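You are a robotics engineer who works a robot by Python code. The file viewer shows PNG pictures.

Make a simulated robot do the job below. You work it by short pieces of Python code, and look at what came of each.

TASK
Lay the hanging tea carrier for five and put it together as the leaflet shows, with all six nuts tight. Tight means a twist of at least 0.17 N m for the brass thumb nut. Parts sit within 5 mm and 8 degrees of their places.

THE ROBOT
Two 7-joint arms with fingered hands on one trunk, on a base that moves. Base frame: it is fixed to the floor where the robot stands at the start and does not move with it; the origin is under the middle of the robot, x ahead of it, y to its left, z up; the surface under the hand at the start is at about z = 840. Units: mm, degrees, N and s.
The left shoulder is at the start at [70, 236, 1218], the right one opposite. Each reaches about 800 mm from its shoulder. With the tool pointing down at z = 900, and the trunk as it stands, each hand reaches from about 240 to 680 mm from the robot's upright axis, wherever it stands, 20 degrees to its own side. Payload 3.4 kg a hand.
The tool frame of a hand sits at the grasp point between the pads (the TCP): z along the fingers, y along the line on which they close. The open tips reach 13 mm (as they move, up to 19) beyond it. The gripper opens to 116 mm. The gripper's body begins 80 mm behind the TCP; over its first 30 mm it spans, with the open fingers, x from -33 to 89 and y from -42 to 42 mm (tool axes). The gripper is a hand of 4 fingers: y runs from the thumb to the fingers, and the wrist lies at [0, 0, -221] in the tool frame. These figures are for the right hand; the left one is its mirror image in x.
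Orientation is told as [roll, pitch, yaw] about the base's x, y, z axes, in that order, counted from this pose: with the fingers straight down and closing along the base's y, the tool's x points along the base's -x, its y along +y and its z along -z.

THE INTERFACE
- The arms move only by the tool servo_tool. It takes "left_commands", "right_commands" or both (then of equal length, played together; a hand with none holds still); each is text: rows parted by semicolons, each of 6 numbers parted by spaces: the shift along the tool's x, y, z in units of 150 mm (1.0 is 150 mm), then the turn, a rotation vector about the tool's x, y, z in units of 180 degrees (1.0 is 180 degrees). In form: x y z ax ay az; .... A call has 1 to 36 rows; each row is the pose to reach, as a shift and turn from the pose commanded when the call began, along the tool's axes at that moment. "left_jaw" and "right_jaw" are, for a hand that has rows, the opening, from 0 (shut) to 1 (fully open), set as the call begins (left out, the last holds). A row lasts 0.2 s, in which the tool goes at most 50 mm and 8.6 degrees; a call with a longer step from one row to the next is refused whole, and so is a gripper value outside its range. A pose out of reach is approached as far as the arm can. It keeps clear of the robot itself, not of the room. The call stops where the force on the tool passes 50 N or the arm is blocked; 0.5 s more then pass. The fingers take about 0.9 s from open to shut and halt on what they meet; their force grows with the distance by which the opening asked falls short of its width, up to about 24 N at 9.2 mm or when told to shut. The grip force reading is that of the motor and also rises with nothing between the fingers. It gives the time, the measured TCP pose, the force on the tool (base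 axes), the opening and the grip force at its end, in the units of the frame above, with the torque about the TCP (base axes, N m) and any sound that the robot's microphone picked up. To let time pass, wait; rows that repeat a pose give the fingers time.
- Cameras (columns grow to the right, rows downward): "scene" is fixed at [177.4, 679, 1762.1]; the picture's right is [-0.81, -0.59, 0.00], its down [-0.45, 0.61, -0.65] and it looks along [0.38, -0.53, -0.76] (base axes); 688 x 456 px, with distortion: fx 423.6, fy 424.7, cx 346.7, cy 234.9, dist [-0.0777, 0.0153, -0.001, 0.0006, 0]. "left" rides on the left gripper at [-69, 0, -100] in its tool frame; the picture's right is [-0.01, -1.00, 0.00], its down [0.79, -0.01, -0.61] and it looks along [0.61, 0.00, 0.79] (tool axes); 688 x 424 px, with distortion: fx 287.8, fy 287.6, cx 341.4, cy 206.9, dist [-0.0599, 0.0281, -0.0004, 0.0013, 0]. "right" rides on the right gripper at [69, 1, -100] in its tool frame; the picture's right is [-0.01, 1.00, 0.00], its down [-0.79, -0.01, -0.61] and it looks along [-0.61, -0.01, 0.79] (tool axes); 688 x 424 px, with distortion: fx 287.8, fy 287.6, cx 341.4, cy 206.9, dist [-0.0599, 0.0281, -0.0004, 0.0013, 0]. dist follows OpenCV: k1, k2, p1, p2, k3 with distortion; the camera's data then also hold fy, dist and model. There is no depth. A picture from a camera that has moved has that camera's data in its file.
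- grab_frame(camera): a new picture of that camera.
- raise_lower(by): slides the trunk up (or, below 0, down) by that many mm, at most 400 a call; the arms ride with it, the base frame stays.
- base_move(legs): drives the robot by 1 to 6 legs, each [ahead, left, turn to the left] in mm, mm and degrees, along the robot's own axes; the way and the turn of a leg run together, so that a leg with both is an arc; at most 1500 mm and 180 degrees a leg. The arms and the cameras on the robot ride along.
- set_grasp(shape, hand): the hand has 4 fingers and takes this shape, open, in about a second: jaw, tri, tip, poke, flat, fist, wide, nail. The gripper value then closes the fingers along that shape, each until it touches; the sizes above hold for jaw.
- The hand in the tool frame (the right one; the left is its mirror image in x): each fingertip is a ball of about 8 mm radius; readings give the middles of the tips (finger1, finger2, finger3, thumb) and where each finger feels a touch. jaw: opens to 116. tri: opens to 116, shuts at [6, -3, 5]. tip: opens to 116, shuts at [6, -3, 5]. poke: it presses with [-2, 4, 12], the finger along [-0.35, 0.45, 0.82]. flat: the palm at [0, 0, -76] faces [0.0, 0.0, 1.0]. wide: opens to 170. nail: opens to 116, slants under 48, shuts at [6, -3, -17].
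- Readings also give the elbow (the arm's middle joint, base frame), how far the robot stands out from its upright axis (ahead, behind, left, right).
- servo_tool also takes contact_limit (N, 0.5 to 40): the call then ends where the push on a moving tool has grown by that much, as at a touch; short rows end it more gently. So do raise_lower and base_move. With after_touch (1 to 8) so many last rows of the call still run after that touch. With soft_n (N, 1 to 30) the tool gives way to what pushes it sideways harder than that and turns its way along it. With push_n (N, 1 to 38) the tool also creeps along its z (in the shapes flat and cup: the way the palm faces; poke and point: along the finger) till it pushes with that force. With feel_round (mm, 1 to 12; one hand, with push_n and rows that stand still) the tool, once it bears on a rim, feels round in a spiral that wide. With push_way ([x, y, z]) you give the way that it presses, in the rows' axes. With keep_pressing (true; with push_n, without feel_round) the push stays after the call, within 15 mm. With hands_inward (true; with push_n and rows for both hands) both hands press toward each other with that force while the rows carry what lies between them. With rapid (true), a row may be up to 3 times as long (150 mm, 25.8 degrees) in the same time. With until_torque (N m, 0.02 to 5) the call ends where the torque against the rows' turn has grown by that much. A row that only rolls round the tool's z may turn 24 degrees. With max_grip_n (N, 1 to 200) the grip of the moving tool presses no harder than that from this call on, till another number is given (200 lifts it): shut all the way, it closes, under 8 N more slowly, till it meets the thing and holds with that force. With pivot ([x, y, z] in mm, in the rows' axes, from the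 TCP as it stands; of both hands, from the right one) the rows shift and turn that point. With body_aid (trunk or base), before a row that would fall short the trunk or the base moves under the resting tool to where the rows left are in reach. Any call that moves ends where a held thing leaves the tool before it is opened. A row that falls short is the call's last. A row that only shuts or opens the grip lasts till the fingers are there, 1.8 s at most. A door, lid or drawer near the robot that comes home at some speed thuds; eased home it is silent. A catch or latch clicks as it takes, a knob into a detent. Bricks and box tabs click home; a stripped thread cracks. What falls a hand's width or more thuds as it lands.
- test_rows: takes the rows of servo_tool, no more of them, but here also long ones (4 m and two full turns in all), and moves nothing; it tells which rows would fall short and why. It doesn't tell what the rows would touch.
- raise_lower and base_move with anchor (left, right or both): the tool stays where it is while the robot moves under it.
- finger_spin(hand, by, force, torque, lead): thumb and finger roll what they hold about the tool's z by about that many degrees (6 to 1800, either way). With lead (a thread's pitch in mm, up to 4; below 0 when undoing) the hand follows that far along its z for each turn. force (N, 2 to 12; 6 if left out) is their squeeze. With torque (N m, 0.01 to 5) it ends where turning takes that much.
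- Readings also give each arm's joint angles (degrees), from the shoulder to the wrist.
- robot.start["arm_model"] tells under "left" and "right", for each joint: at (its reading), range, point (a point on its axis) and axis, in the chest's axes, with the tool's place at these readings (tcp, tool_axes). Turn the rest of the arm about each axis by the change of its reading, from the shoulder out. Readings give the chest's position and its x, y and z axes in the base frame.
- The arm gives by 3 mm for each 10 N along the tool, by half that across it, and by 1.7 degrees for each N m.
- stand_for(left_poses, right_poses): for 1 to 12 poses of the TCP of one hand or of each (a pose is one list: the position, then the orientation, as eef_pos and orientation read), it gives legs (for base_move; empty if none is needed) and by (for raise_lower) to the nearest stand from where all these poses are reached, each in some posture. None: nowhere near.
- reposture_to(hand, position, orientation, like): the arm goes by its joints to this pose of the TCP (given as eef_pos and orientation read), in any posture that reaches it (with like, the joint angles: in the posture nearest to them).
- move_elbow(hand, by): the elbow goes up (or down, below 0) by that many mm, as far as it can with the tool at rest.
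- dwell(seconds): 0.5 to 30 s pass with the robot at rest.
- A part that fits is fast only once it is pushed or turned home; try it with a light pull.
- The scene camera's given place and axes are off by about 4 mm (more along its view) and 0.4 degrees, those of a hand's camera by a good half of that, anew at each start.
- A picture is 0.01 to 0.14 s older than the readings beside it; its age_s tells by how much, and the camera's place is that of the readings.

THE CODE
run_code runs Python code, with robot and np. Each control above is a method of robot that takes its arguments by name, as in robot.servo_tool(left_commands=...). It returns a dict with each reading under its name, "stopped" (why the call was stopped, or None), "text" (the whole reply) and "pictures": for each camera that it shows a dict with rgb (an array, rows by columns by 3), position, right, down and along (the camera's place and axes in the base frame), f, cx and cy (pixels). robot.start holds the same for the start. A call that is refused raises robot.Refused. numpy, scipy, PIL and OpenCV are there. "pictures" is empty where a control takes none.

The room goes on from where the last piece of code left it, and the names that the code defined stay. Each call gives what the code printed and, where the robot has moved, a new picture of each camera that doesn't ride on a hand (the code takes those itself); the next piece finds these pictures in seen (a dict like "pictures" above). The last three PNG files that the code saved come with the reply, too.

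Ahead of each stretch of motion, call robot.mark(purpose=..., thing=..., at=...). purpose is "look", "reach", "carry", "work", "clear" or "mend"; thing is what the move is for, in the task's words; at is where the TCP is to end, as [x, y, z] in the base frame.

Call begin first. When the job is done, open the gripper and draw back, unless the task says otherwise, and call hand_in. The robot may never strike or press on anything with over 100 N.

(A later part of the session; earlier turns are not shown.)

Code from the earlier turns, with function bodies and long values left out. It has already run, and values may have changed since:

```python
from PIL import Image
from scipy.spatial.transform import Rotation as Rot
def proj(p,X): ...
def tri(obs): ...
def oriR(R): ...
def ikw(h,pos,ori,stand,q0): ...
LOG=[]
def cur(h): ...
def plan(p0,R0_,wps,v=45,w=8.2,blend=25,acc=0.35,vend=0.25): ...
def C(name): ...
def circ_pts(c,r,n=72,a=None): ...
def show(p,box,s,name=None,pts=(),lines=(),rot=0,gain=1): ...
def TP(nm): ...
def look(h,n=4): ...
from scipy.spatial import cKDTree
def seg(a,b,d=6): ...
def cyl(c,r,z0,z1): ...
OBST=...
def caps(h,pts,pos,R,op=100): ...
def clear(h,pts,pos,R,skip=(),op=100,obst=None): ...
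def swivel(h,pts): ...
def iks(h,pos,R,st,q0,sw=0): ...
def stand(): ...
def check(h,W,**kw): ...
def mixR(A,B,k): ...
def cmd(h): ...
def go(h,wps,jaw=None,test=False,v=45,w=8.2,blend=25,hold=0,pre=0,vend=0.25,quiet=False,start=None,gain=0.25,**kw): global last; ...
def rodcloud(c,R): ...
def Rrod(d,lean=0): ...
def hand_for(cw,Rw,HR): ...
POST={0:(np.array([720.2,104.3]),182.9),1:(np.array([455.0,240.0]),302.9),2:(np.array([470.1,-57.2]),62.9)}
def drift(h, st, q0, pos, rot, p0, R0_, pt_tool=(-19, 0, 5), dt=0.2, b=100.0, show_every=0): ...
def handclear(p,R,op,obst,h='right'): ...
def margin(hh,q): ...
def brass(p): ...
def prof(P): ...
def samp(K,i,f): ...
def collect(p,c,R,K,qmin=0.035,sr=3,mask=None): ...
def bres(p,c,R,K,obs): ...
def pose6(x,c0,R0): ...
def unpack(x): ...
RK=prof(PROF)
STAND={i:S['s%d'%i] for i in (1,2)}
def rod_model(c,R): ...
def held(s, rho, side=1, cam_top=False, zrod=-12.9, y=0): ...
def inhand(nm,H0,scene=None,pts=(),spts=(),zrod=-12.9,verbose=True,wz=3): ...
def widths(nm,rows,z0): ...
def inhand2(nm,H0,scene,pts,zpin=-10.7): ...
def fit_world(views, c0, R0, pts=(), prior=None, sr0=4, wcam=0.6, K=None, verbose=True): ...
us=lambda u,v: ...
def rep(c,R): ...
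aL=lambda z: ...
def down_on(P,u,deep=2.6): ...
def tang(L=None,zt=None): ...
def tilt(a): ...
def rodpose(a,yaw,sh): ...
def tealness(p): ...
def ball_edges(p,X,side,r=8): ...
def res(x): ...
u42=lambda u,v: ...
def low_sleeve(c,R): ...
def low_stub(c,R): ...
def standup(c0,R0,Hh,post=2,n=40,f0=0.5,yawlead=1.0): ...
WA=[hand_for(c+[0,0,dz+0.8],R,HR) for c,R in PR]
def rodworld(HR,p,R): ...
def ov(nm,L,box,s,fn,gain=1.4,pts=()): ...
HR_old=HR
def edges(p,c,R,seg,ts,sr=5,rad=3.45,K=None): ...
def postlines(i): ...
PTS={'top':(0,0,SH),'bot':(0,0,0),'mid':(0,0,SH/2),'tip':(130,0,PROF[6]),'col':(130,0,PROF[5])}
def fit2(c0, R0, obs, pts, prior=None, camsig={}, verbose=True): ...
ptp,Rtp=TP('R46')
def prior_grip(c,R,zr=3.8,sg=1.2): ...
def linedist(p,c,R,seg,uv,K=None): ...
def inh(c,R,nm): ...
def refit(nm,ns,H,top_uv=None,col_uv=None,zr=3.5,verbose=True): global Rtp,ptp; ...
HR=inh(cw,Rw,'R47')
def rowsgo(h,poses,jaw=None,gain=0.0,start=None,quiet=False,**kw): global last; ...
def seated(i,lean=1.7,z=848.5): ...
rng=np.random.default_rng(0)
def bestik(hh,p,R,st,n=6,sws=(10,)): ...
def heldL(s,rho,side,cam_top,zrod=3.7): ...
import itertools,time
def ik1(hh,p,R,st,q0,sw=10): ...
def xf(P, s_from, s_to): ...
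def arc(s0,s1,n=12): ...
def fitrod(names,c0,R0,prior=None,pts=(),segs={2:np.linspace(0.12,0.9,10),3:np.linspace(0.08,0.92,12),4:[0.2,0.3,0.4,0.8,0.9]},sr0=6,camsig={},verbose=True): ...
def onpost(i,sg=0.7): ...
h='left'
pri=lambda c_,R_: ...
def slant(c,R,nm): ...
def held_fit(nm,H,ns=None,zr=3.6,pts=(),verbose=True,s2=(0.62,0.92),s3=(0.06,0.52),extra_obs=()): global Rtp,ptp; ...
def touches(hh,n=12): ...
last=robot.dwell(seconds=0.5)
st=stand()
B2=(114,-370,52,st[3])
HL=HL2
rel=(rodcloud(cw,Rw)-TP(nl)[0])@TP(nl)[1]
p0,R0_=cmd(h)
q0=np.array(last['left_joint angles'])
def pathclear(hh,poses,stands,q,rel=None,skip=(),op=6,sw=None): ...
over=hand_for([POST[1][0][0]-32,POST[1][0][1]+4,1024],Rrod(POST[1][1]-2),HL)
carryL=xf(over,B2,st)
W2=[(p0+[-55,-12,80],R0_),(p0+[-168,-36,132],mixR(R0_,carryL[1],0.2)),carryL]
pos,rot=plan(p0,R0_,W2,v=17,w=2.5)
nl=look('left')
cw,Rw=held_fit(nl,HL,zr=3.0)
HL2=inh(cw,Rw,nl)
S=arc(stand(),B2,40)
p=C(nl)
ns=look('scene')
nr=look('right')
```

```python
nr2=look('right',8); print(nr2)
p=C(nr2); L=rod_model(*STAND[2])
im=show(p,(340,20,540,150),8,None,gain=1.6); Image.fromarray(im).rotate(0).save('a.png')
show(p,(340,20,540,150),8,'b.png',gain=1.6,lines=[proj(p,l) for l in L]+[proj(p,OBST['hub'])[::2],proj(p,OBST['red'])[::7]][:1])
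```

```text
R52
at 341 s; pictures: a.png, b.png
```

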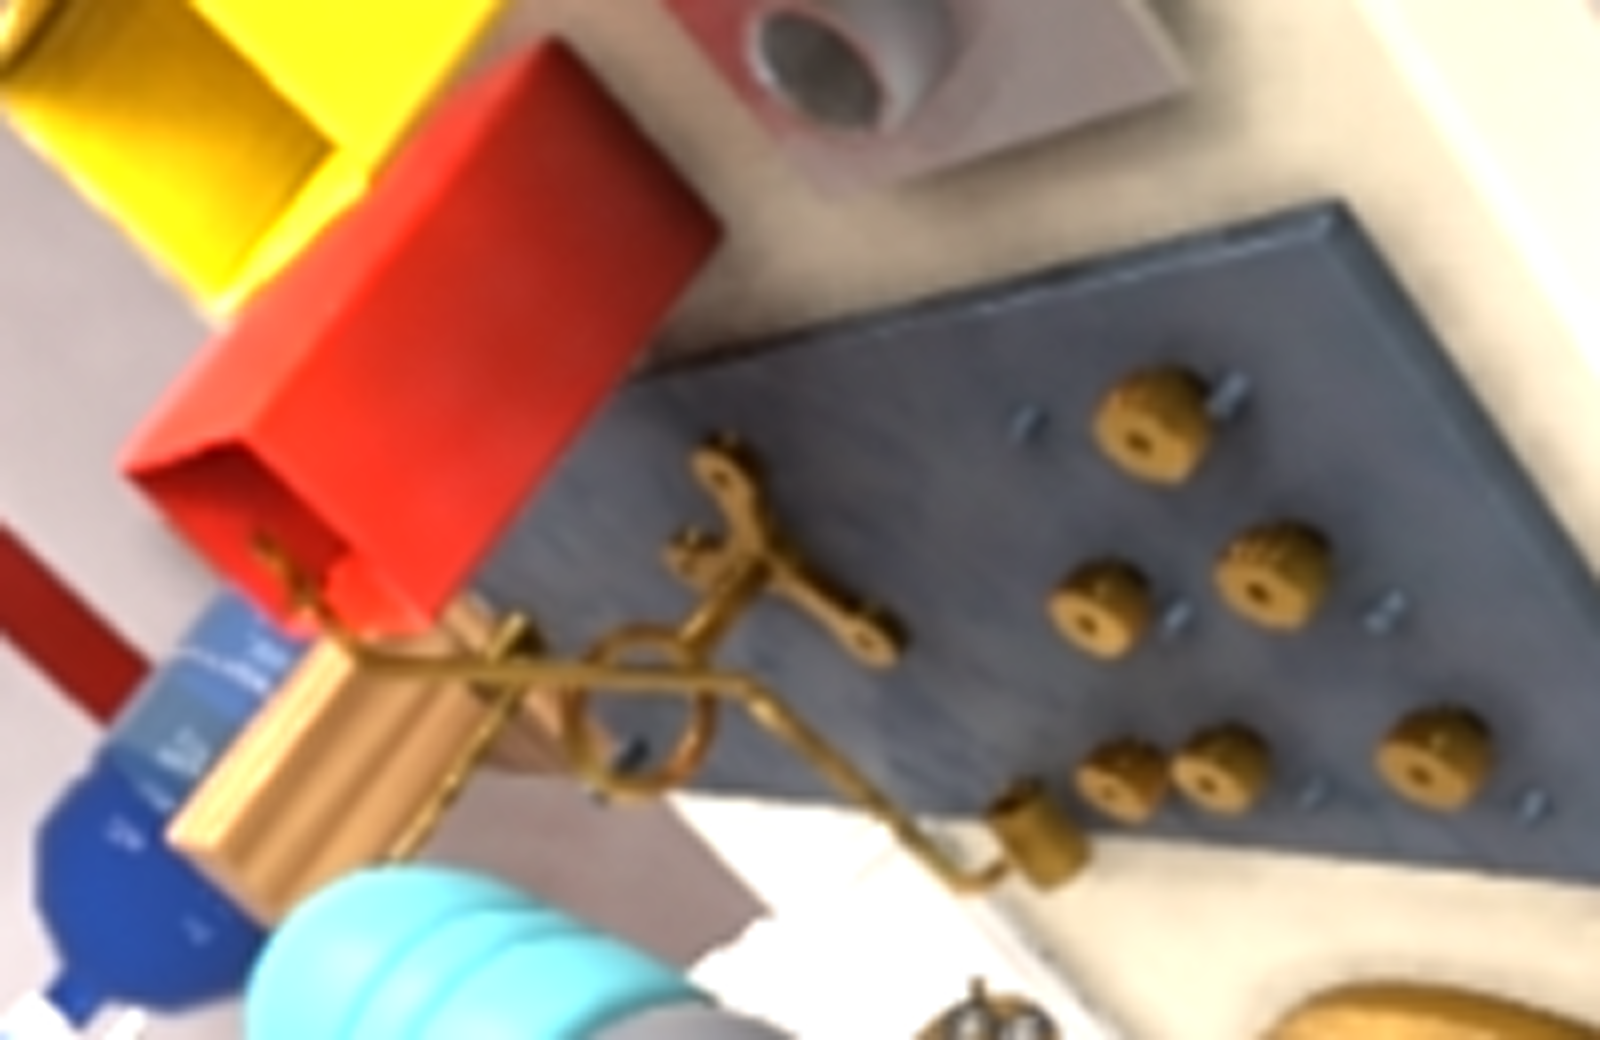

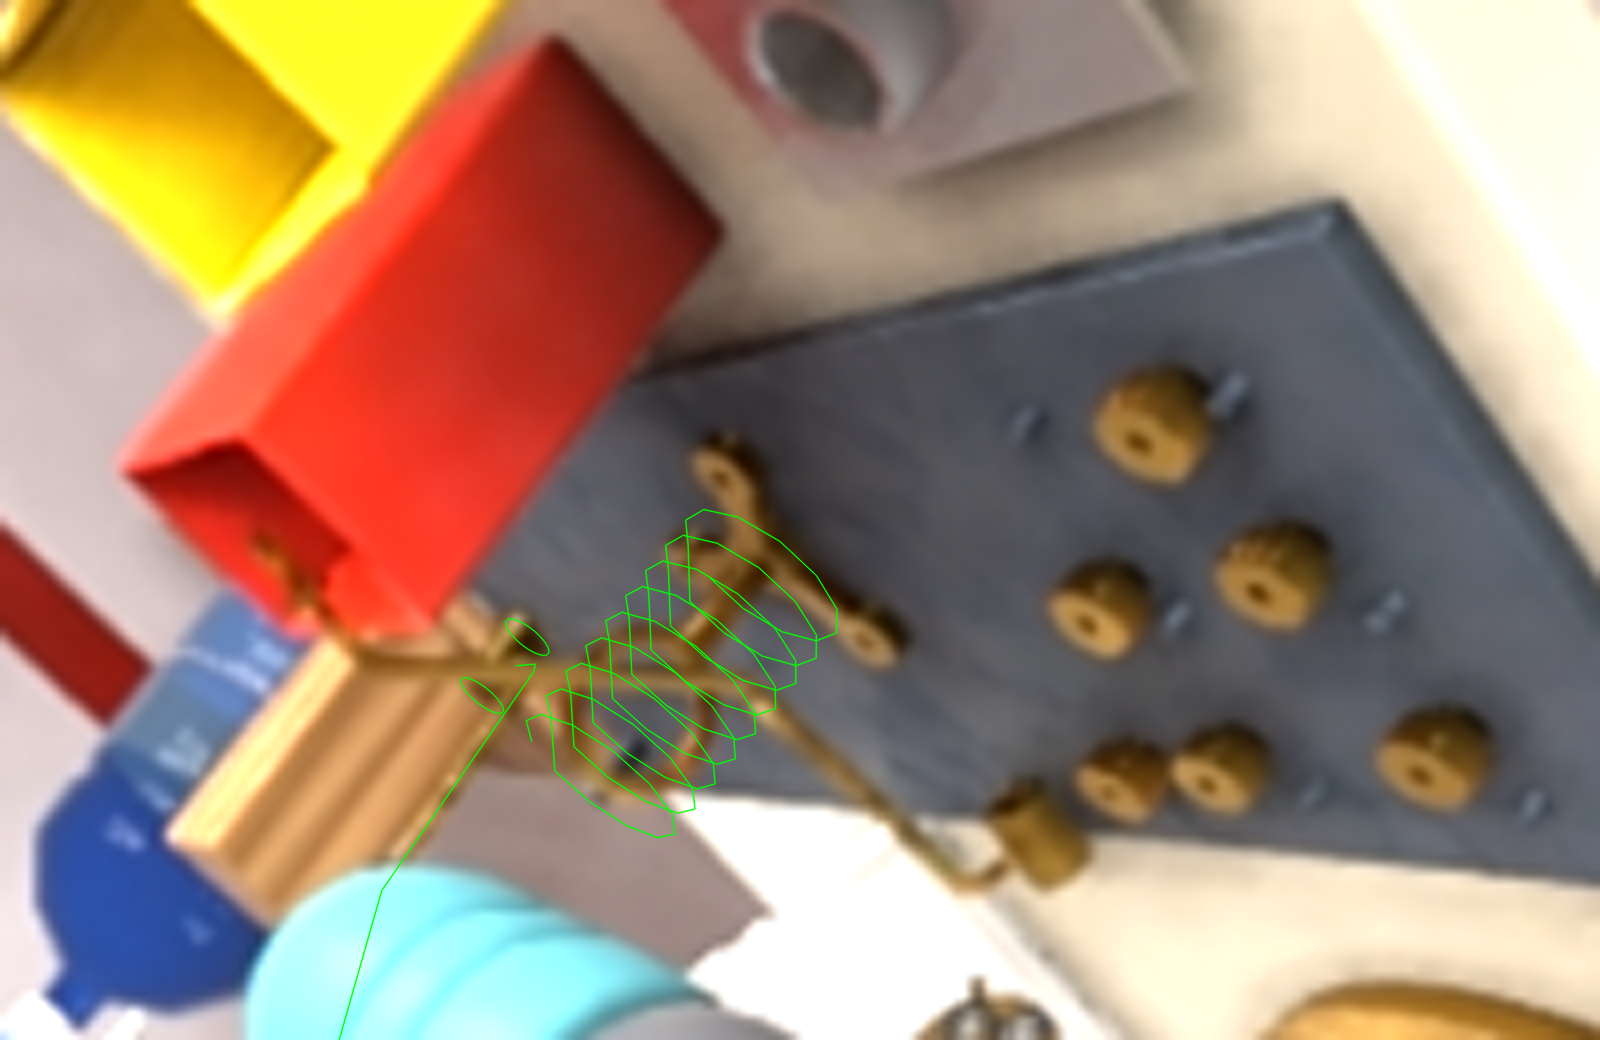

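```python
D,Q=drift('left',st,q0,pos,rot,p0,R0_,pt_tool=(0,0,4),show_every=2)
print(Q[24].round(),last['left_joint angles'])
print(proj(C('S29'),np.array([640,-135,862.])))
# marks in R52: sleeve middle, knee, bend, collar, tip ; S29: sleeve end
uvR=lambda x,y:np.array([340+(x+.5)/8-.5,20+(y+.5)/8-.5]); uvS=lambda x,y:np.array([310+(x+.5)/7-.5,100+(y+.5)/7-.5])
print(tri([(C('R52'),uvR(1063,868)),(C('S29'),uvS(424,703))]))
```

```text
0 [ 787. -138. 1092.] [  72.   61. -117.   64.   54.   61.   80.] [ 0.02  0.01 -0.  ]
2 [ 771. -141. 1115.] [  76.   66. -117.   74.   53.   55.   78.] [ 0.17  0.06 -0.01]
4 [ 753. -145. 1143.] [  80.   71. -116.   84.   52.   49.   76.] [0.33 0.12 0.  ]
6 [ 731. -150. 1167.] [  83.   76. -115.   94.   52.   43.   74.] [0.46 0.18 0.02]
8 [ 702. -156. 1183.] [  84.   81. -114.  104.   57.   37.   67.] [0.58 0.27 0.06]
10 [ 672. -162. 1196.] [  84.   84. -112.  113.   65.   32.   57.] [0.66 0.41 0.11]
12 [ 643. -169. 1210.] [  83.   87. -111.  122.   77.   29.   44.] [0.7  0.58 0.19]
14 [ 622. -189. 1219.] [  83.   84. -110.  127.   97.   29.   23.] [0.54 0.88 0.32]
16 [ 619. -223. 1220.] [  83.   76. -109.  127.  115.   33.    6.] [0.31 1.14 0.41]
18 [ 616. -256. 1220.] [  83.   68. -109.  125.  128.   40.   -5.] [0.19 1.34 0.5 ]
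20 [ 613. -289. 1220.] [  84.   59. -108.  121.  137.   47.  -11.] [0.17 1.49 0.58]
22 [ 611. -322. 1221.] [  84.   50. -107.  117.  144.   53.  -16.] [0.23 1.6  0.66]
24 [ 608. -356. 1221.] [  83.   41. -106.  111.  149.   57.  -19.] [0.31 1.69 0.76]
26 [ 606. -381. 1221.] [  83.   35. -104.  106.  152.   61.  -21.] [0.37 1.73 0.83]
[  83.   46. -106.  114.  147.   55.  -17.] [84.7, 47.0, -107.5, 115.1, 145.6, 54.4, -16.1]
[377.22 197.58]
(array([ 651.61, -113.25,  862.66]), [[0.2, -0.0], [-0.0, -0.1]])
at 341 s; pictures: none, as the robot has not moved
```

```python
def held_fit_R(nm,H,zr=3.5,pts=(),sg=3):
    global ptp,Rtp
    ptp,Rtp=TP(nm); cw,Rw=rodworld(H,ptp,Rtp); p=C(nm)
    for it in range(3):
        sr=(7,3,2)[it]
        E=edges(p,cw,Rw,2,np.linspace(0.55,0.93,14),sr=sr)+edges(p,cw,Rw,3,np.r_[0.04,0.06,0.08,0.25,0.28,0.31,np.linspace(0.55,0.93,12)],sr=sr)+edges(p,cw,Rw,4,np.linspace(0.12,0.38,6),sr=sr)
        obs=[(nm,e[0],(e[2]+e[3])/2,0.5) for e in E if e[5]>12 and 0.85<e[4]<1.07]
        cw,Rw=fit2(cw,Rw,obs,list(pts),lambda c,R:prior_grip(c,R,zr,sg),verbose=it==2)
    print(nm,len(obs),end=' '); slant(cw,Rw,nm); return cw,Rw
ims=[]
for nm,H in (('R44',HR_old),('R45',HR_old),('R46',HR),('R47',HR),('R48',HR),('R49',HR)):
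    try:
        c_,R_=held_fit_R(nm,H); p=C(nm); ims.append(show(p,(280,0,400,380),2.4,None,gain=1.3,lines=[proj(p,l) for l in rod_model(c_,R_)[2:]]))
    except Exception as e: print(nm,e)
Image.fromarray(np.hstack(ims)).save('a.png')
pR,RR_=TP('R45'); pos_,rot_=plan(pR,RR_,WA[20:],v=12,w=2.6,blend=3)
D,Q=drift('right',(117.5,-281.4,66.6,1321.8),np.array([57,82,-84,103,-62,55,6.]),pos_,rot_,pR,RR_,pt_tool=(0,0,4),show_every=4); print(D[-1])
```

```text
rms 0.15 bot [668.2 -54.7 850.4] +- [1. 1. 5.] z_rod [-24.1 -47.7] dir 166.2 +- [1.1 1.2 0.1] cam [ 0.  0. -0.]
R44 30 slant in tool [array([-19. ,   0.1,   3. ]), array([19. ,  0.4,  3.6])] s 36.1
rms 0.49 bot [666.3 -54.1 849.5] +- [3.6 1.9 3.2] z_rod [-31.1 -17.5] dir 119.3 +- [1.1 1.  0.7] cam [ 0. -0.  0.]
R45 31 slant in tool [array([-19. ,   0.2,   3.3]), array([19. ,  0.4,  3.7])] s 34.8
rms 0.31 bot [466.4 -46.9 898.9] +- [2.3 5.2 1.2] z_rod [ 1.5 -4.2] dir 62.7 +- [1.  0.6 1.1] cam [-0.  0. -0.]
R46 33 slant in tool [array([-19. ,   0.1,   1.8]), array([19. , -0.1,  4.4])] s 35.6
rms 0.36 bot [468.2 -57.4 896.2] +- [2.3 5.2 1.6] z_rod [ 0.5 -0. ] dir 63.0 +- [1.  0.6 1. ] cam [-0.  0. -0.]
R47 32 slant in tool [array([-19. ,   0.2,   1.8]), array([19. , -0. ,  4.6])] s 35.3
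rms 0.29 bot [467.9 -55.9 873.9] +- [2.3 5.2 1.6] z_rod [0.8 0.2] dir 62.6 +- [1.  0.6 1. ] cam [-0.  0. -0.]
R48 32 slant in tool [array([-19. ,   0.1,   1.8]), array([19. ,  0.2,  4.6])] s 35.2
rms 0.31 bot [467.9 -55.4 849.9] +- [2.4 5.5 1.6] z_rod [ 0.9 -0.6] dir 62.0 +- [1.1 0.7 1. ] cam [-0.  0. -0.]
R49 34 slant in tool [array([-19. ,   0.2,   1.3]), array([19. ,  0.2,  4.8])] s 35.2
0 [552. -39. 973.] [ 57.  83. -84. 102. -61.  55.   5.] [0. 0. 0.]
4 [558. -31. 989.] [ 56.  84. -83. 100. -54.  55.   7.] [0.   0.03 0.03]
8 [ 555.  -34. 1008.] [ 56.  88. -83. 103. -46.  52.   9.] [-0.    0.07  0.06]
12 [ 547.  -39. 1025.] [ 55.  92. -84. 107. -38.  48.  11.] [-0.01  0.1   0.08]
16 [ 538.  -39. 1038.] [ 54.  96. -86. 111. -30.  43.  12.] [-0.04  0.14  0.11]
20 [ 535.  -34. 1046.] [ 54.  98. -88. 114. -21.  39.  12.] [-0.08  0.19  0.14]
24 [ 542.  -31. 1049.] [ 55.  99. -91. 114. -10.  36.   9.] [-0.12  0.26  0.17]
28 [ 541.  -22. 1049.] [ 55.  99. -94. 115.  -3.  32.   7.] [-0.14  0.29  0.21]
32 [ 507.    1. 1054.] [ 55.  96. -92. 120.  -5.  24.  11.] [-0.12  0.24  0.27]
[-0.12  0.24  0.27]
at 341 s; pictures: a.png
```

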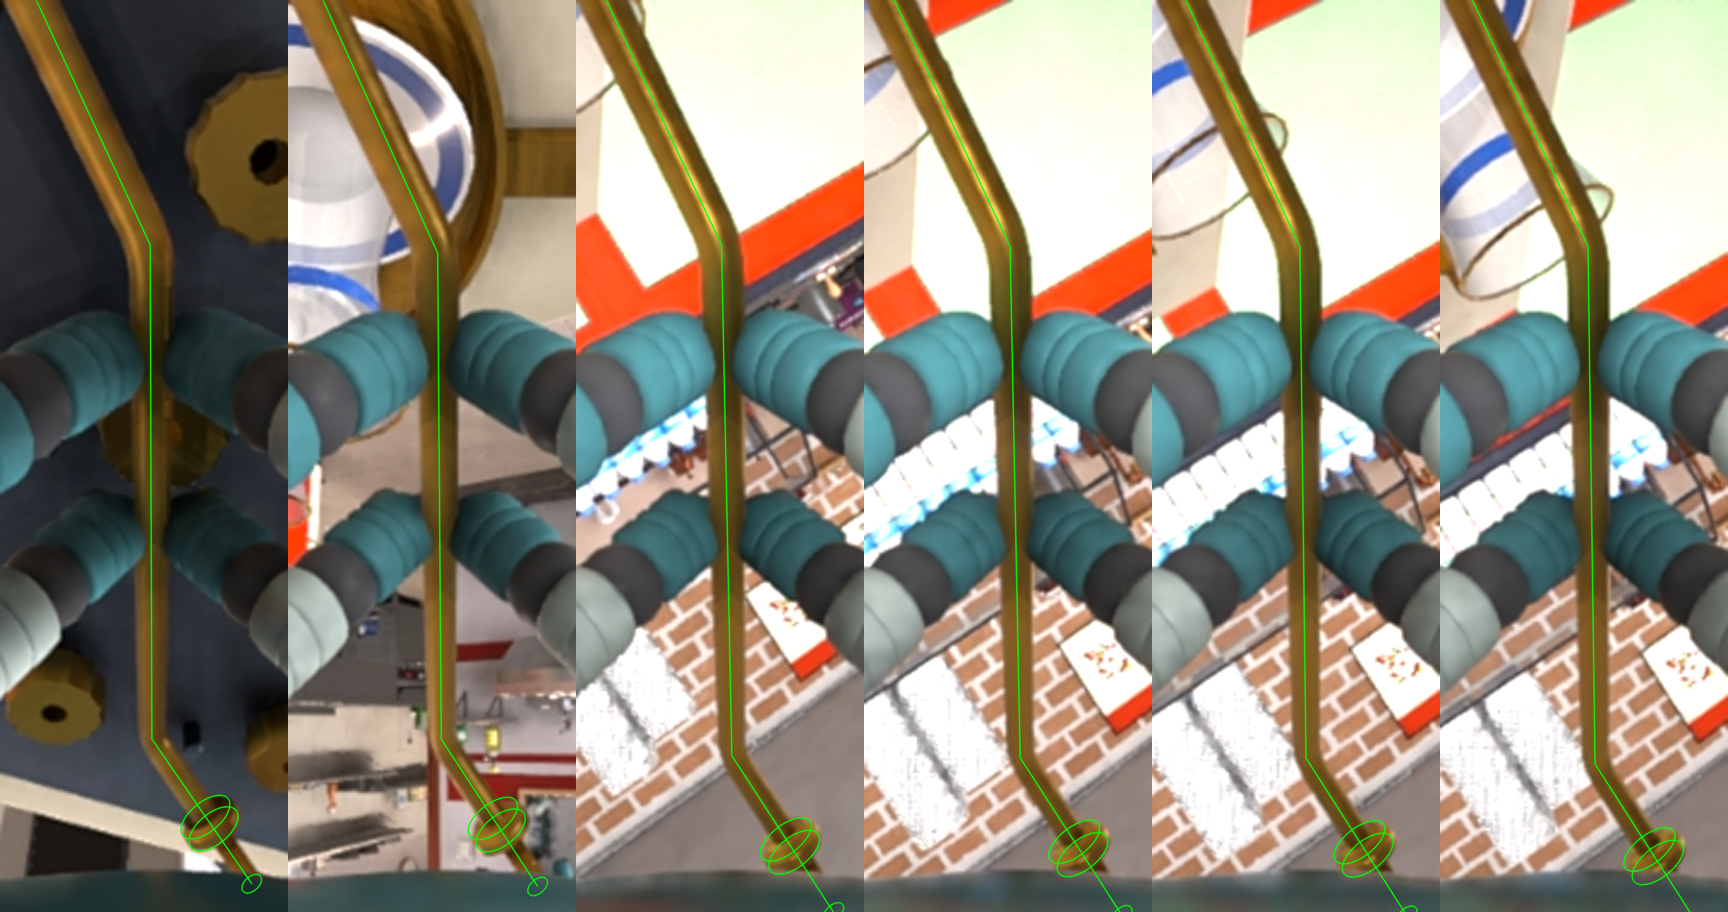

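```python
pts=[('R52','mid',uvR(1040,835),0.8),('R52','bot',uvR(1063,868),1.5),('S29','bot',uvS(424,703),0.5),('R52',tuple(RK[3]),uvR(742,684),0.7),('R52',tuple(RK[4]),uvR(358,662),0.7),('R52','col',uvR(298,592),0.6),('R52','tip',uvR(256,538),0.8),('R52',tuple(RK[2]),uvR(962,880),1.2)]
obs=[('S29',2,uvS(x,y),0.5) for x,y in [(520,545),(500,578),(537,517)]]
zr=np.array([0,-1,0.25]); zr/=np.linalg.norm(zr); xr=np.array([0,0.25,1]); xr/=np.linalg.norm(xr); R0f=np.c_[xr,np.cross(zr,xr),zr]
cf,Rf=fit2(np.array([651,-113,863.]),R0f,obs,pts,None,camsig={'R52':1.0}); print(np.round(Rf,2),fit2.r.fun.round(1))
for k in range(6): print(k,(cf+Rf@RK[k]).round(1))
print('col',(cf+Rf@PTS['col']).round(1),'COM',(cf+Rf@[43,0,89]).round(1))
M=rod_model(cf,Rf); ov('R52',M,(340,20,540,150),8,'a.png',gain=1.6); ov('S29',M,(350,150,420,215),14,'b.png',gain=1.6)
print(OBST['red'].min(0),OBST['red'].max(0))
```

```text
rms 0.64 bot [ 650.  -114.5  862.6] +- [4.1 1.9 1.8] z_rod [  3.4 -57. ] dir 303.1 +- [0.5 6.9 4.3] cam [-0.2  0.3 -0.4  0.1 -0.1  0.1]
[[ 0.05 -1.    0.06]
 [-0.08 -0.06 -0.99]
 [ 1.    0.05 -0.09]] [ 0.7  2.1 -0.5  0.  -0.3  0.1 -0.2  1.3 -0.2 -0.2 -0.6  0.6  0.2  0.6  0.1 -0.4 -0.1  0.3  1.4 -0.2  0.3 -0.4  0.1 -0.1  0.2  0.2 -0.6 -1.   0.7
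  0.1  0.1]
0 [ 651.4 -130.2  871.2]
1 [ 652.4 -131.6  888.2]
2 [ 652.8 -135.9  891.5]
3 [ 660.1 -244.8  897.8]
4 [ 669.9 -342.   973.4]
5 [ 672.8 -390.7  969.2]
col [ 671.6 -369.6  971. ] COM [ 657.6 -206.6  897.8]
[ 610. -422.  842.] [ 723. -344.  975.]
at 341 s; pictures: a.png, b.png
```

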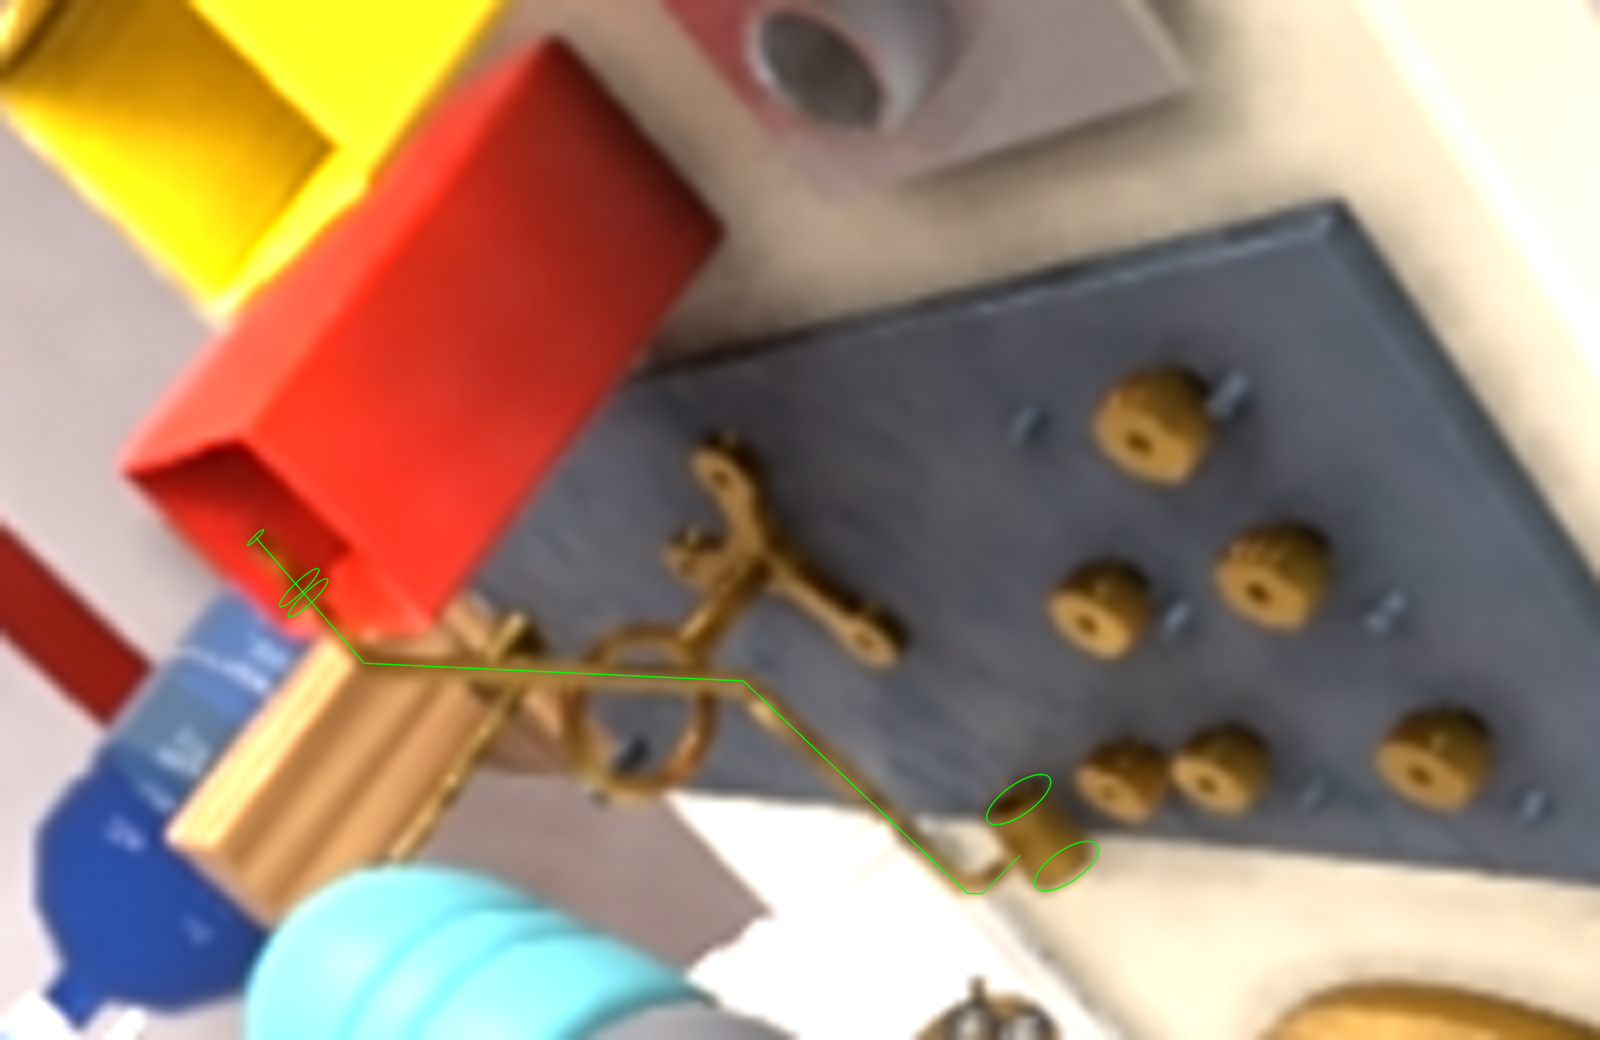

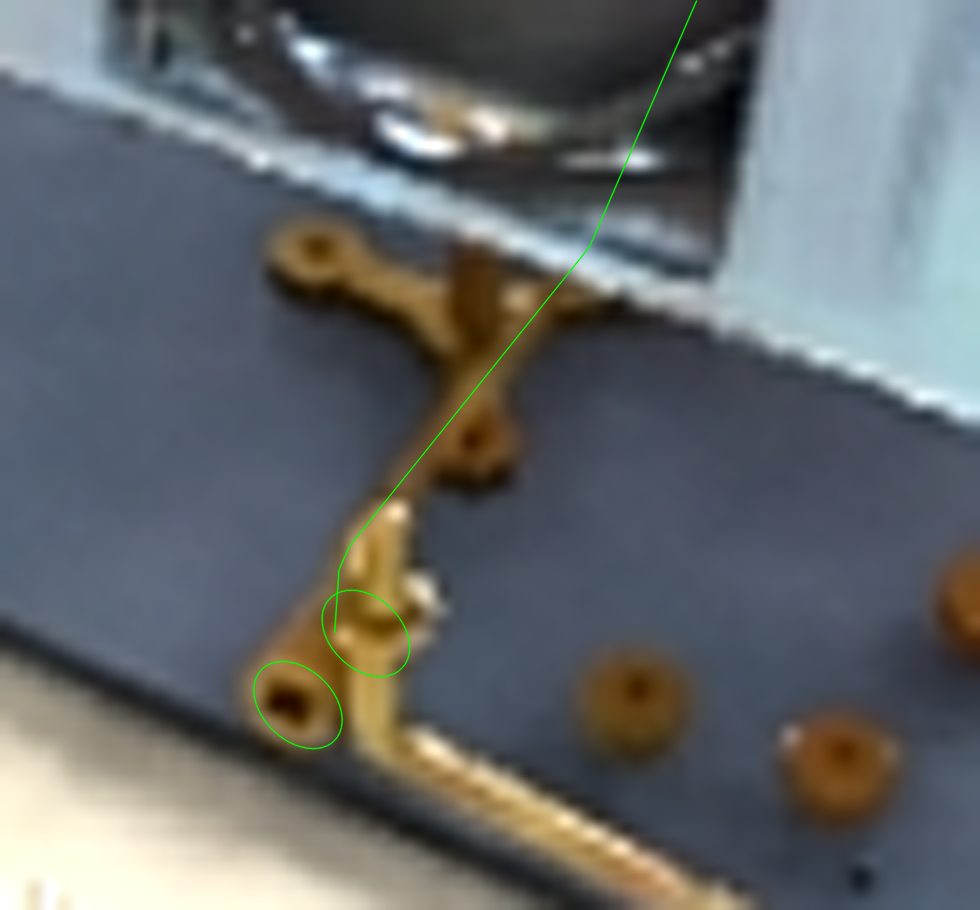

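```python
ims=[show(C(k),(310,115,380,245),4,None,gain=1.5) for k in ('R45','R46','L65','L66','L67','L68')]
Image.fromarray(np.hstack(ims)).save('a.png')
import re
for t in LOG[-14:]:
    d=dict(l.split(': ',1) for l in t.split('\n') if ': ' in l)
    print(d.get('time'),d.get('left_grip_width'),d.get('left_finger_force'),d.get('left_fingertips'),d.get('left_touch'))
```

```text
301.7 62.5 0.1 [[-19.0, 40.1, 3.9], [19.0, 40.5, 4.5], [19.2, -39.8, 3.8], [-19.4, -39.9, 4.2]] None
303.0 62.5 0.1 [[-19.0, 40.1, 3.9], [19.0, 40.5, 4.5], [19.2, -39.8, 3.8], [-19.4, -39.9, 4.2]] None
306.5 62.5 0.1 [[-19.0, 40.1, 3.9], [19.0, 40.5, 4.5], [19.2, -39.8, 3.8], [-19.4, -39.9, 4.2]] None
309.6 62.5 0.0 [[-19.0, 40.1, 3.9], [19.0, 40.5, 4.5], [19.2, -39.8, 3.8], [-19.4, -39.9, 4.2]] None
314.0 62.5 0.0 [[-19.0, 40.1, 3.9], [19.0, 40.5, 4.5], [19.2, -39.8, 3.8], [-19.4, -39.9, 4.2]] None
322.2 62.8 0.1 [[-19.0, 40.1, 3.9], [19.0, 40.5, 4.5], [19.2, -39.8, 3.8], [-19.4, -39.9, 4.2]] None
324.4 34.8 0.0 [[-19.0, 24.9, 5.0], [19.0, 24.6, 4.6], [19.0, -25.0, 5.1], [-18.9, -24.6, 5.3]] None
326.7 34.8 0.1 [[-19.0, 24.9, 5.0], [19.0, 24.6, 4.6], [19.0, -25.0, 5.1], [-18.9, -24.6, 5.3]] None
327.7 15.2 0.0 [[-19.5, 14.3, 3.5], [19.2, 12.5, 2.9], [19.2, -14.1, 4.1], [-19.5, -12.5, 4.1]] None
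328.9 4.3 16.0 [[-19.2, 9.0, 3.9], [18.3, 8.6, 3.6], [19.3, -7.9, 3.8], [-19.1, -6.9, 3.6]] [[-18.8, 3.7, 5.0], [19.1, 4.0, 4.5], [18.8, -3.2, 4.4], [-19.0, -2.8, 4.9]]
331.2 12.1 0.1 [[-19.4, 13.7, 3.9], [19.0, 13.5, 5.5], [19.5, -13.4, 5.3], [-18.9, -12.6, 3.6]] None
332.4 4.6 15.7 [[-18.3, 8.8, 3.3], [19.4, 8.9, 4.1], [18.6, -9.0, 4.3], [-18.7, -8.2, 3.6]] [[-18.5, 4.0, 3.5], [19.6, 3.8, 4.1], [19.6, -3.0, 4.4], [-18.9, -3.3, 4.0]]
334.9 4.6 15.5 [[-18.3, 8.8, 3.3], [19.6, 8.2, 4.8], [18.6, -9.0, 4.3], [-18.7, -8.2, 3.6]] [[-19.1, 4.7, 3.4], [18.1, 3.4, 3.0], [18.6, -3.3, 4.1], [-19.0, -3.4, 3.4]]
340.4 3.6 16.1 [[-18.4, 4.2, 2.4], [18.5, 3.0, 2.0], [19.3, -5.0, 3.2], [-19.4, -6.6, 2.7]] None
at 341 s; pictures: a.png
```

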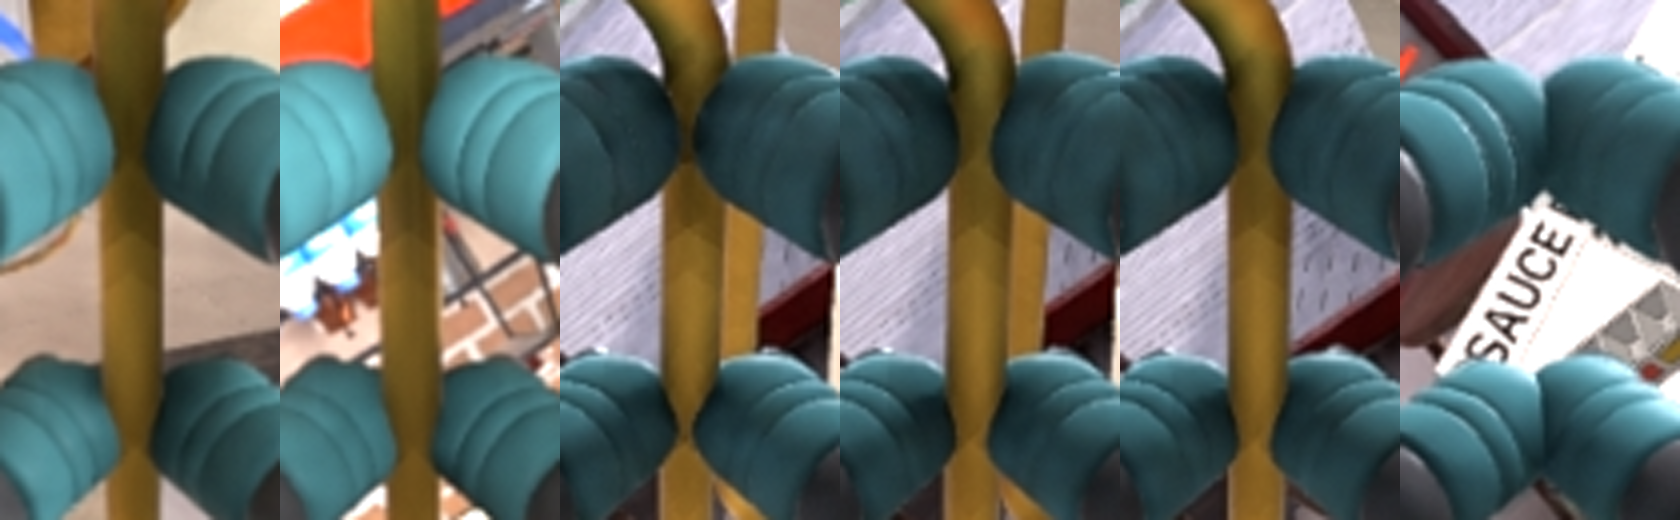

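```python
del OBST['rod1']; OBST['F']=rodcloud(cf,Rf)
UL=(RK[3]-RK[2])/np.linalg.norm(RK[3]-RK[2]); NL=np.array([UL[2],0,-UL[0]])
def heldlow(zc,az,xs,zrod=3.9):
    a=np.cos(np.radians(az))*NL+np.sin(np.radians(az))*np.array([0,1,0]); z=-a; x=xs*UL; R=np.c_[x,np.cross(z,x),z].T
    P=RK[2]+UL*(zc-RK[2][2])/UL[2]; return np.array([0,0,zrod])-R@P,R
def segd(a,b,c,d):
    t=np.linspace(0,1,9)[:,None]; P=a+(b-a)*t; e=d-c; s=np.clip((P-c)@e/(e@e+1e-9),0,1); return np.linalg.norm(P-c-s[:,None]*e,axis=1).min()
def handhand(PRt,PLt,opR,opL,ptsR=None,ptsL=None):
    if ptsR is None: ptsR=np.array([PRt[0]+PRt[1]@[0,0,-221]]*7); ptsL=np.array([PLt[0]+PLt[1]@[0,0,-221]]*7)
    return min((int(segd(a,b,c,d)-r-s),n,m) for n,a,b,r in caps('right',ptsR,*PRt,opR) for m,c,d,s in caps('left',ptsL,*PLt,opL))
OF={k:v for k,v in OBST.items() if k!='F'}
OF['mat']=np.array([(x,y,852) for x in range(560,740,6) for y in range(-300,-110,6)],float); OF['nutA']=cyl((593.8,-161.9),11.5,852,866)
OF['hub']=np.vstack([circ_pts((0,0,0),26,40)[:,[2,0,1]]+[690.8,-248.7,917],seg(np.array([690.8,-248.7,855]),np.array([690.8,-248.7,892]),3)])
for zc in (89,80):
  for az in (20,35,50):
    for xs in (-1,1):
        G=heldlow(zc,az,xs); P=hand_for(cf,Rf,G)
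        hh=[handhand(hand_for(np.zeros(3),np.eye(3),G),hand_for(np.zeros(3),np.eye(3),heldL(35,5,1,ct)),4,24) for ct in (True,False)]
        print(zc,az,xs,P[0].round(),oriR(P[1]).round(),handclear(*P,24,OF),hh)
```

```text
89 20 -1 [ 656. -206.  899.] [ 17.  -3. -86.] [(-1, 'hub', 'dist'), (26, 'mat', 'dist'), (35, 'nutA', 'dist')] [(-1, 'dist', 'dist'), (-1, 'dist', 'dist')]
89 20 1 [ 656. -206.  899.] [-17.   3.  94.] [(-1, 'hub', 'dist'), (26, 'mat', 'dist'), (35, 'nutA', 'dist')] [(-1, 'dist', 'dist'), (-1, 'dist', 'dist')]
89 35 -1 [ 655. -206.  899.] [ 32.  -3. -86.] [(5, 'hub', 'dist'), (22, 'mat', 'dist'), (29, 'nutA', 'dist')] [(0, 'dist', 'dist'), (0, 'dist', 'dist')]
89 35 1 [ 655. -206.  899.] [-32.   3.  94.] [(5, 'hub', 'dist'), (22, 'mat', 'dist'), (29, 'nutA', 'dist')] [(0, 'dist', 'dist'), (0, 'dist', 'dist')]
89 50 -1 [ 655. -206.  898.] [ 47.  -3. -86.] [(8, 'hub', 'dist'), (18, 'mat', 'dist'), (18, 'nutA', 'prox')] [(2, 'dist', 'dist'), (2, 'dist', 'dist')]
89 50 1 [ 655. -206.  898.] [-47.   3.  94.] [(8, 'hub', 'dist'), (18, 'mat', 'dist'), (18, 'nutA', 'prox')] [(2, 'dist', 'dist'), (2, 'dist', 'dist')]
80 20 -1 [ 656. -197.  899.] [ 17.  -3. -86.] [(4, 'hub', 'dist'), (26, 'mat', 'dist'), (30, 'nutA', 'dist')] [(6, 'dist', 'dist'), (6, 'dist', 'dist')]
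80 20 1 [ 656. -197.  899.] [-17.   3.  94.] [(4, 'hub', 'dist'), (26, 'mat', 'dist'), (30, 'nutA', 'dist')] [(6, 'dist', 'dist'), (6, 'dist', 'dist')]
80 35 -1 [ 655. -197.  898.] [ 32.  -3. -86.] [(8, 'hub', 'dist'), (21, 'mat', 'dist'), (24, 'nutA', 'dist')] [(9, 'dist', 'dist'), (9, 'dist', 'dist')]
80 35 1 [ 655. -197.  898.] [-32.   3.  94.] [(8, 'hub', 'dist'), (21, 'mat', 'dist'), (24, 'nutA', 'dist')] [(9, 'dist', 'dist'), (9, 'dist', 'dist')]
80 50 -1 [ 654. -197.  898.] [ 47.  -3. -86.] [(11, 'hub', 'dist'), (13, 'nutA', 'prox'), (17, 'mat', 'dist')] [(11, 'dist', 'dist'), (11, 'dist', 'dist')]
80 50 1 [ 654. -197.  898.] [-47.   3.  94.] [(11, 'hub', 'dist'), (13, 'nutA', 'prox'), (17, 'mat', 'dist')] [(11, 'dist', 'dist'), (11, 'dist', 'dist')]
at 341 s; pictures: none, as the robot has not moved
```

```python
def allik(hh,p,R,st,n=8,sw=15):
    out=[]
    for k in range(n):
        s=np.array([40,70,-70,90,rng.uniform(-150,150),rng.uniform(-80,80),rng.uniform(-150,150)])
        q,e,pts=ikw(hh,p,R,st,s)
        if e>3: continue
        q,e,pts=iks(hh,p,R,st,q,sw)
        if e<2 and abs(swivel(hh,pts)-sw)<12 and not any(abs(q-o[0])[3:].max()<25 for o in out): out.append((q,pts))
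    return out
def track(hh,q,P0,P1,st,n=14):
    # least-norm IK along the straight path; gives end posture, joint travel (max norm), least margin
    rv=Rot.from_matrix(P0[1].T@P1[1]).as_rotvec(); L=0; m=999
    for t in np.linspace(0,1,n+1)[1:]:
        qn,e,pts=ikw(hh,P0[0]+(P1[0]-P0[0])*t,P0[1]@Rot.from_rotvec(rv*t).as_matrix(),st,q); L+=abs(qn-q).max(); q=qn; m=min(m,margin(hh,q).min() if e<2 else -9)
    return q,round(L),round(m),pts
t0=time.time()
GLs={ct:heldL(40,4,1,ct,3.9) for ct in (True,False)}
for st_ in [(114,-370,52,1270),(105,-280,35,1300),(110,-200,20,1320)]:
    print('STAND',st_)
    for xs in (-1,1):
        G=heldlow(78,40,xs); P=hand_for(cf,Rf,G); sols=allik('right',*P,st_)
        print(' R xs',xs,[(s[0].round().astype(int).tolist(),round(margin('right',s[0]).min())) for s in sols])
        for d in (220,245,270):
            com=np.array([520,-220,1050.]); Rw=Rrod(d); c=com-Rw@[43,0,89]; PH=hand_for(c,Rw,G); sh=allik('right',*PH,st_)
            print('    dir',d,[(s[0].round().astype(int).tolist(),round(margin('right',s[0]).min())) for s in sh])
    for ct in (True,False):
        P=hand_for(*seated(1,0),GLs[ct]); print(' L ct',ct,[(s[0].round().astype(int).tolist(),round(margin('left',s[0]).min())) for s in allik('left',*P,st_)])
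        if ct:
          for d in (220,245,270):
            com=np.array([520,-220,1050.]); Rw=Rrod(d); c=com-Rw@[43,0,89]; PH=hand_for(c,Rw,GLs[ct]); print('    dir',d,[(s[0].round().astype(int).tolist(),round(margin('left',s[0]).min())) for s in allik('left',*PH,st_)])
print(time.time()-t0)
```

```text
STAND (114, -370, 52, 1270)
 R xs -1 [([82, 52, -118, 111, -142, 82, -57], 22), ([83, 52, -119, 111, 39, -81, 124], 28)]
    dir 220 []
    dir 245 []
    dir 270 [([-3, 79, -37, 100, 4, 69, -47], 44)]
 R xs 1 [([83, 52, -119, 111, 39, -81, -56], 28), ([83, 52, -119, 111, -141, 81, 124], 23)]
    dir 220 []
    dir 245 [([-57, 70, 11, 117, -164, -47, -65], 0)]
    dir 270 [([-8, 77, -30, 100, 1, 69, 135], 37)]
 L ct True [([74, 25, -116, 81, 138, 48, 2], 26), ([80, 22, -125, 81, -38, -52, -172], 0)]
    dir 220 [([88, 13, -113, 96, -142, -28, -90], 22), ([89, 12, -114, 96, 41, 29, 88], 33)]
    dir 245 [([82, 14, -110, 113, -45, -27, 170], 2), ([91, 10, -117, 113, 131, 33, 2], 30), ([97, 6, -122, 113, -50, -38, -171], 1)]
    dir 270 [([91, -6, -117, 115, -18, -69, 163], 9), ([91, -6, -117, 115, 162, 69, -17], 2)]
 L ct False [([74, 25, -116, 81, -42, -48, 2], 31)]
STAND (105, -280, 35, 1300)
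 R xs -1 [([79, 41, -120, 105, 33, -74, 118], 27), ([79, 41, -120, 105, -147, 74, -62], 17)]
    dir 220 [([-35, 73, -21, 119, -141, -42, 86], 23), ([-35, 73, -20, 119, 39, 42, -94], 25)]
    dir 245 [([0, 75, -45, 104, 10, 57, -58], 40)]
    dir 270 [([44, 66, -84, 84, -1, 80, -45], 35)]
 R xs 1 [([79, 41, -119, 105, 33, -74, -62], 28)]
    dir 220 [([-35, 73, -21, 119, -141, -43, -94], 23), ([-34, 74, -23, 119, 41, 43, 85], 25)]
    dir 245 [([21, 78, -70, 104, -162, -58, -64], 2), ([0, 75, -45, 104, 10, 57, 122], 40)]
    dir 270 [([42, 66, -81, 84, -2, 80, 136], 35)]
 L ct True [([61, 43, -109, 102, -43, -69, 170], 2), ([70, 40, -121, 102, 141, 73, -4], 23)]
    dir 220 [([88, 19, -120, 111, 94, 26, 31], 27), ([88, 19, -120, 111, -86, -26, -149], 23)]
    dir 245 [([89, 6, -123, 119, 145, 58, -11], 19), ([89, 6, -123, 119, -35, -58, 169], 3)]
    dir 270 [([87, -14, -121, 112, -12, -90, 165], 7)]
 L ct False [([70, 40, -121, 102, -39, -73, -5], 26)]
STAND (110, -200, 20, 1320)
 R xs -1 [([77, 34, -120, 100, 29, -67, 111], 27), ([77, 34, -121, 100, -151, 67, -69], 13)]
    dir 220 [([4, 73, -57, 109, -155, -48, 103], 9), ([4, 73, -57, 109, 26, 48, -77], 35)]
    dir 245 [([37, 67, -82, 91, 5, 67, -53], 48), ([59, 66, -109, 91, -163, -69, 119], 1)]
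    dir 270 [([55, 51, -96, 68, -4, 92, -43], 23)]
 R xs 1 [([77, 34, -120, 100, 29, -67, -69], 27), ([77, 34, -121, 100, -151, 67, 111], 13)]
    dir 220 [([4, 73, -57, 109, 26, 48, 103], 35), ([6, 73, -59, 109, -154, -48, -78], 10)]
    dir 245 [([39, 67, -84, 91, 6, 67, 127], 45), ([58, 66, -108, 91, -164, -69, -61], 0)]
    dir 270 [([55, 51, -95, 68, -5, 92, 137], 23)]
 L ct True [([54, 50, -114, 113, -45, -92, 170], 2), ([66, 44, -129, 113, 143, 97, -3], 18)]
    dir 220 [([87, 19, -126, 119, 124, 42, 1], 21)]
    dir 245 [([87, -1, -127, 119, -26, -79, 167], 5), ([87, -1, -127, 119, 154, 79, -13], 10)]
    dir 270 []
 L ct False [([58, 48, -119, 113, 138, 94, 172], 0), ([66, 44, -129, 113, -37, -97, -3], 18)]
13.257666110992432
at 341 s; pictures: none, as the robot has not moved
```

```python
t0=time.time()
GR=heldlow(78,40,1); GLh=heldL(40,4,1,True,3.9); pkF=hand_for(cf,Rf,GR); plL=hand_for(*seated(1,0),GLh)
res=[]
for st_ in [(114,-370,52,1270),(112,-340,47,1250)]:
  for cx,cy,cz in [(440,-200,1050),(480,-200,1060),(520,-180,1070),(560,-160,1080),(440,-140,1100),(480,-260,1080),(600,-130,1090)]:
    for d in (235,250,265):
        Rw=Rrod(d); c=np.array([cx,cy,cz])-Rw@[43,0,89]; PRh=hand_for(c,Rw,GR); PLh=hand_for(c,Rw,GLh)
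        qr,er,pr=iks('right',*PRh,st_,np.array([0,75,-45,104,10,57,122.]),15); ql,el,pl=iks('left',*PLh,st_,np.array([88,12,-114,105,110,35,20.]),10)
        if er>2 or el>2: continue
        X=rodcloud(c,Rw); dm=min((int(cKDTree(O).query(X)[0].min()-6),k) for k,O in OBST.items() if k!='F')
        m=min(margin('right',qr).min(),margin('left',ql).min())
        if m>12: print(st_[2],(cx,cy,cz),d,round(m),qr.round(),round(swivel('right',pr)),ql.round(),clear('right',pr,*PRh,op=24,skip=('F',))[0],clear('left',pl,*PLh,op=24,skip=('F',))[0],dm)
print(time.time()-t0)
```

```text
52 (440, -200, 1050) 250 12 [-46.  77.  -9. 126.  25.  42.  99.] 15 [  89.   23. -121.  132.  135.   41.  -12.] (6, 'yellow', 'wrist') (225, 'P2', 'prox') (114, 'P2')
52 (480, -200, 1060) 250 15 [-51.  76.   3. 122.  21.  45. 110.] 15 [  89.   19. -116.  124.  140.   38.  -11.] (11, 'red', 'wrist') (211, 'P2', 'back') (122, 'P2')
52 (520, -180, 1070) 250 25 [-33.  81. -11. 116.  25.  47. 113.] 16 [  89.   17. -112.  116.  139.   30.   -7.] (0, 'red', 'wrist') (186, 'P2', 'back') (119, 'P2')
52 (560, -160, 1080) 235 24 [-36.  82.  -7. 120.  49.  39.  93.] 15 [  88.   16. -108.   97.   58.   17.   74.] (14, 'red', 'wrist') (142, 'P2', 'back') (121, 'g1')
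52 (560, -160, 1080) 250 29 [ -1.  82. -37. 109.  25.  48. 120.] 15 [  89.   14. -109.  106.  135.   24.   -1.] (9, 'red', 'wrist') (166, 'P2', 'back') (114, 'g1')
52 (600, -130, 1090) 235 32 [ 14.  83. -52. 112.  50.  38.  99.] 14 [  88.   11. -105.   83.   36.   22.   98.] (19, 'red', 'wrist') (97, 'P2', 'wrist') (120, 'g2')
52 (600, -130, 1090) 250 34 [ 41.  79. -75.  99.  26.  50. 125.] 15 [  89.   11. -107.   94.  122.   17.   15.] (19, 'red', 'wrist') (138, 'P2', 'back') (114, 'g1')
47 (520, -180, 1070) 250 14 [-31.  84. -10. 118.  23.  47. 118.] 16 [  91.   18. -111.  122.  150.   38.  -16.] (0, 'red', 'wrist') (186, 'P2', 'back') (119, 'P2')
47 (560, -160, 1080) 235 22 [-37.  85.  -4. 122.  45.  38.  99.] 15 [  91.   20. -107.  105.   89.   14.   45.] (14, 'red', 'wrist') (142, 'P2', 'back') (121, 'g1')
47 (560, -160, 1080) 250 14 [ 17.  84. -52. 110.  22.  49. 125.] 14 [  91.   16. -108.  113.  150.   30.  -13.] (9, 'red', 'wrist') (166, 'P2', 'back') (114, 'g1')
47 (600, -130, 1090) 235 30 [ 40.  84. -75. 114.  47.  38. 104.] 14 [  91.   16. -105.   93.   56.   15.   80.] (19, 'red', 'wrist') (97, 'P2', 'wrist') (120, 'g2')
47 (600, -130, 1090) 250 20 [ 59.  79. -90. 101.  25.  51. 129.] 15 [  92.   14. -106.  102.  144.   22.   -5.] (19, 'red', 'wrist') (138, 'P2', 'back') (114, 'g1')
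3.2654709815979004
at 341 s; pictures: none, as the robot has not moved
```

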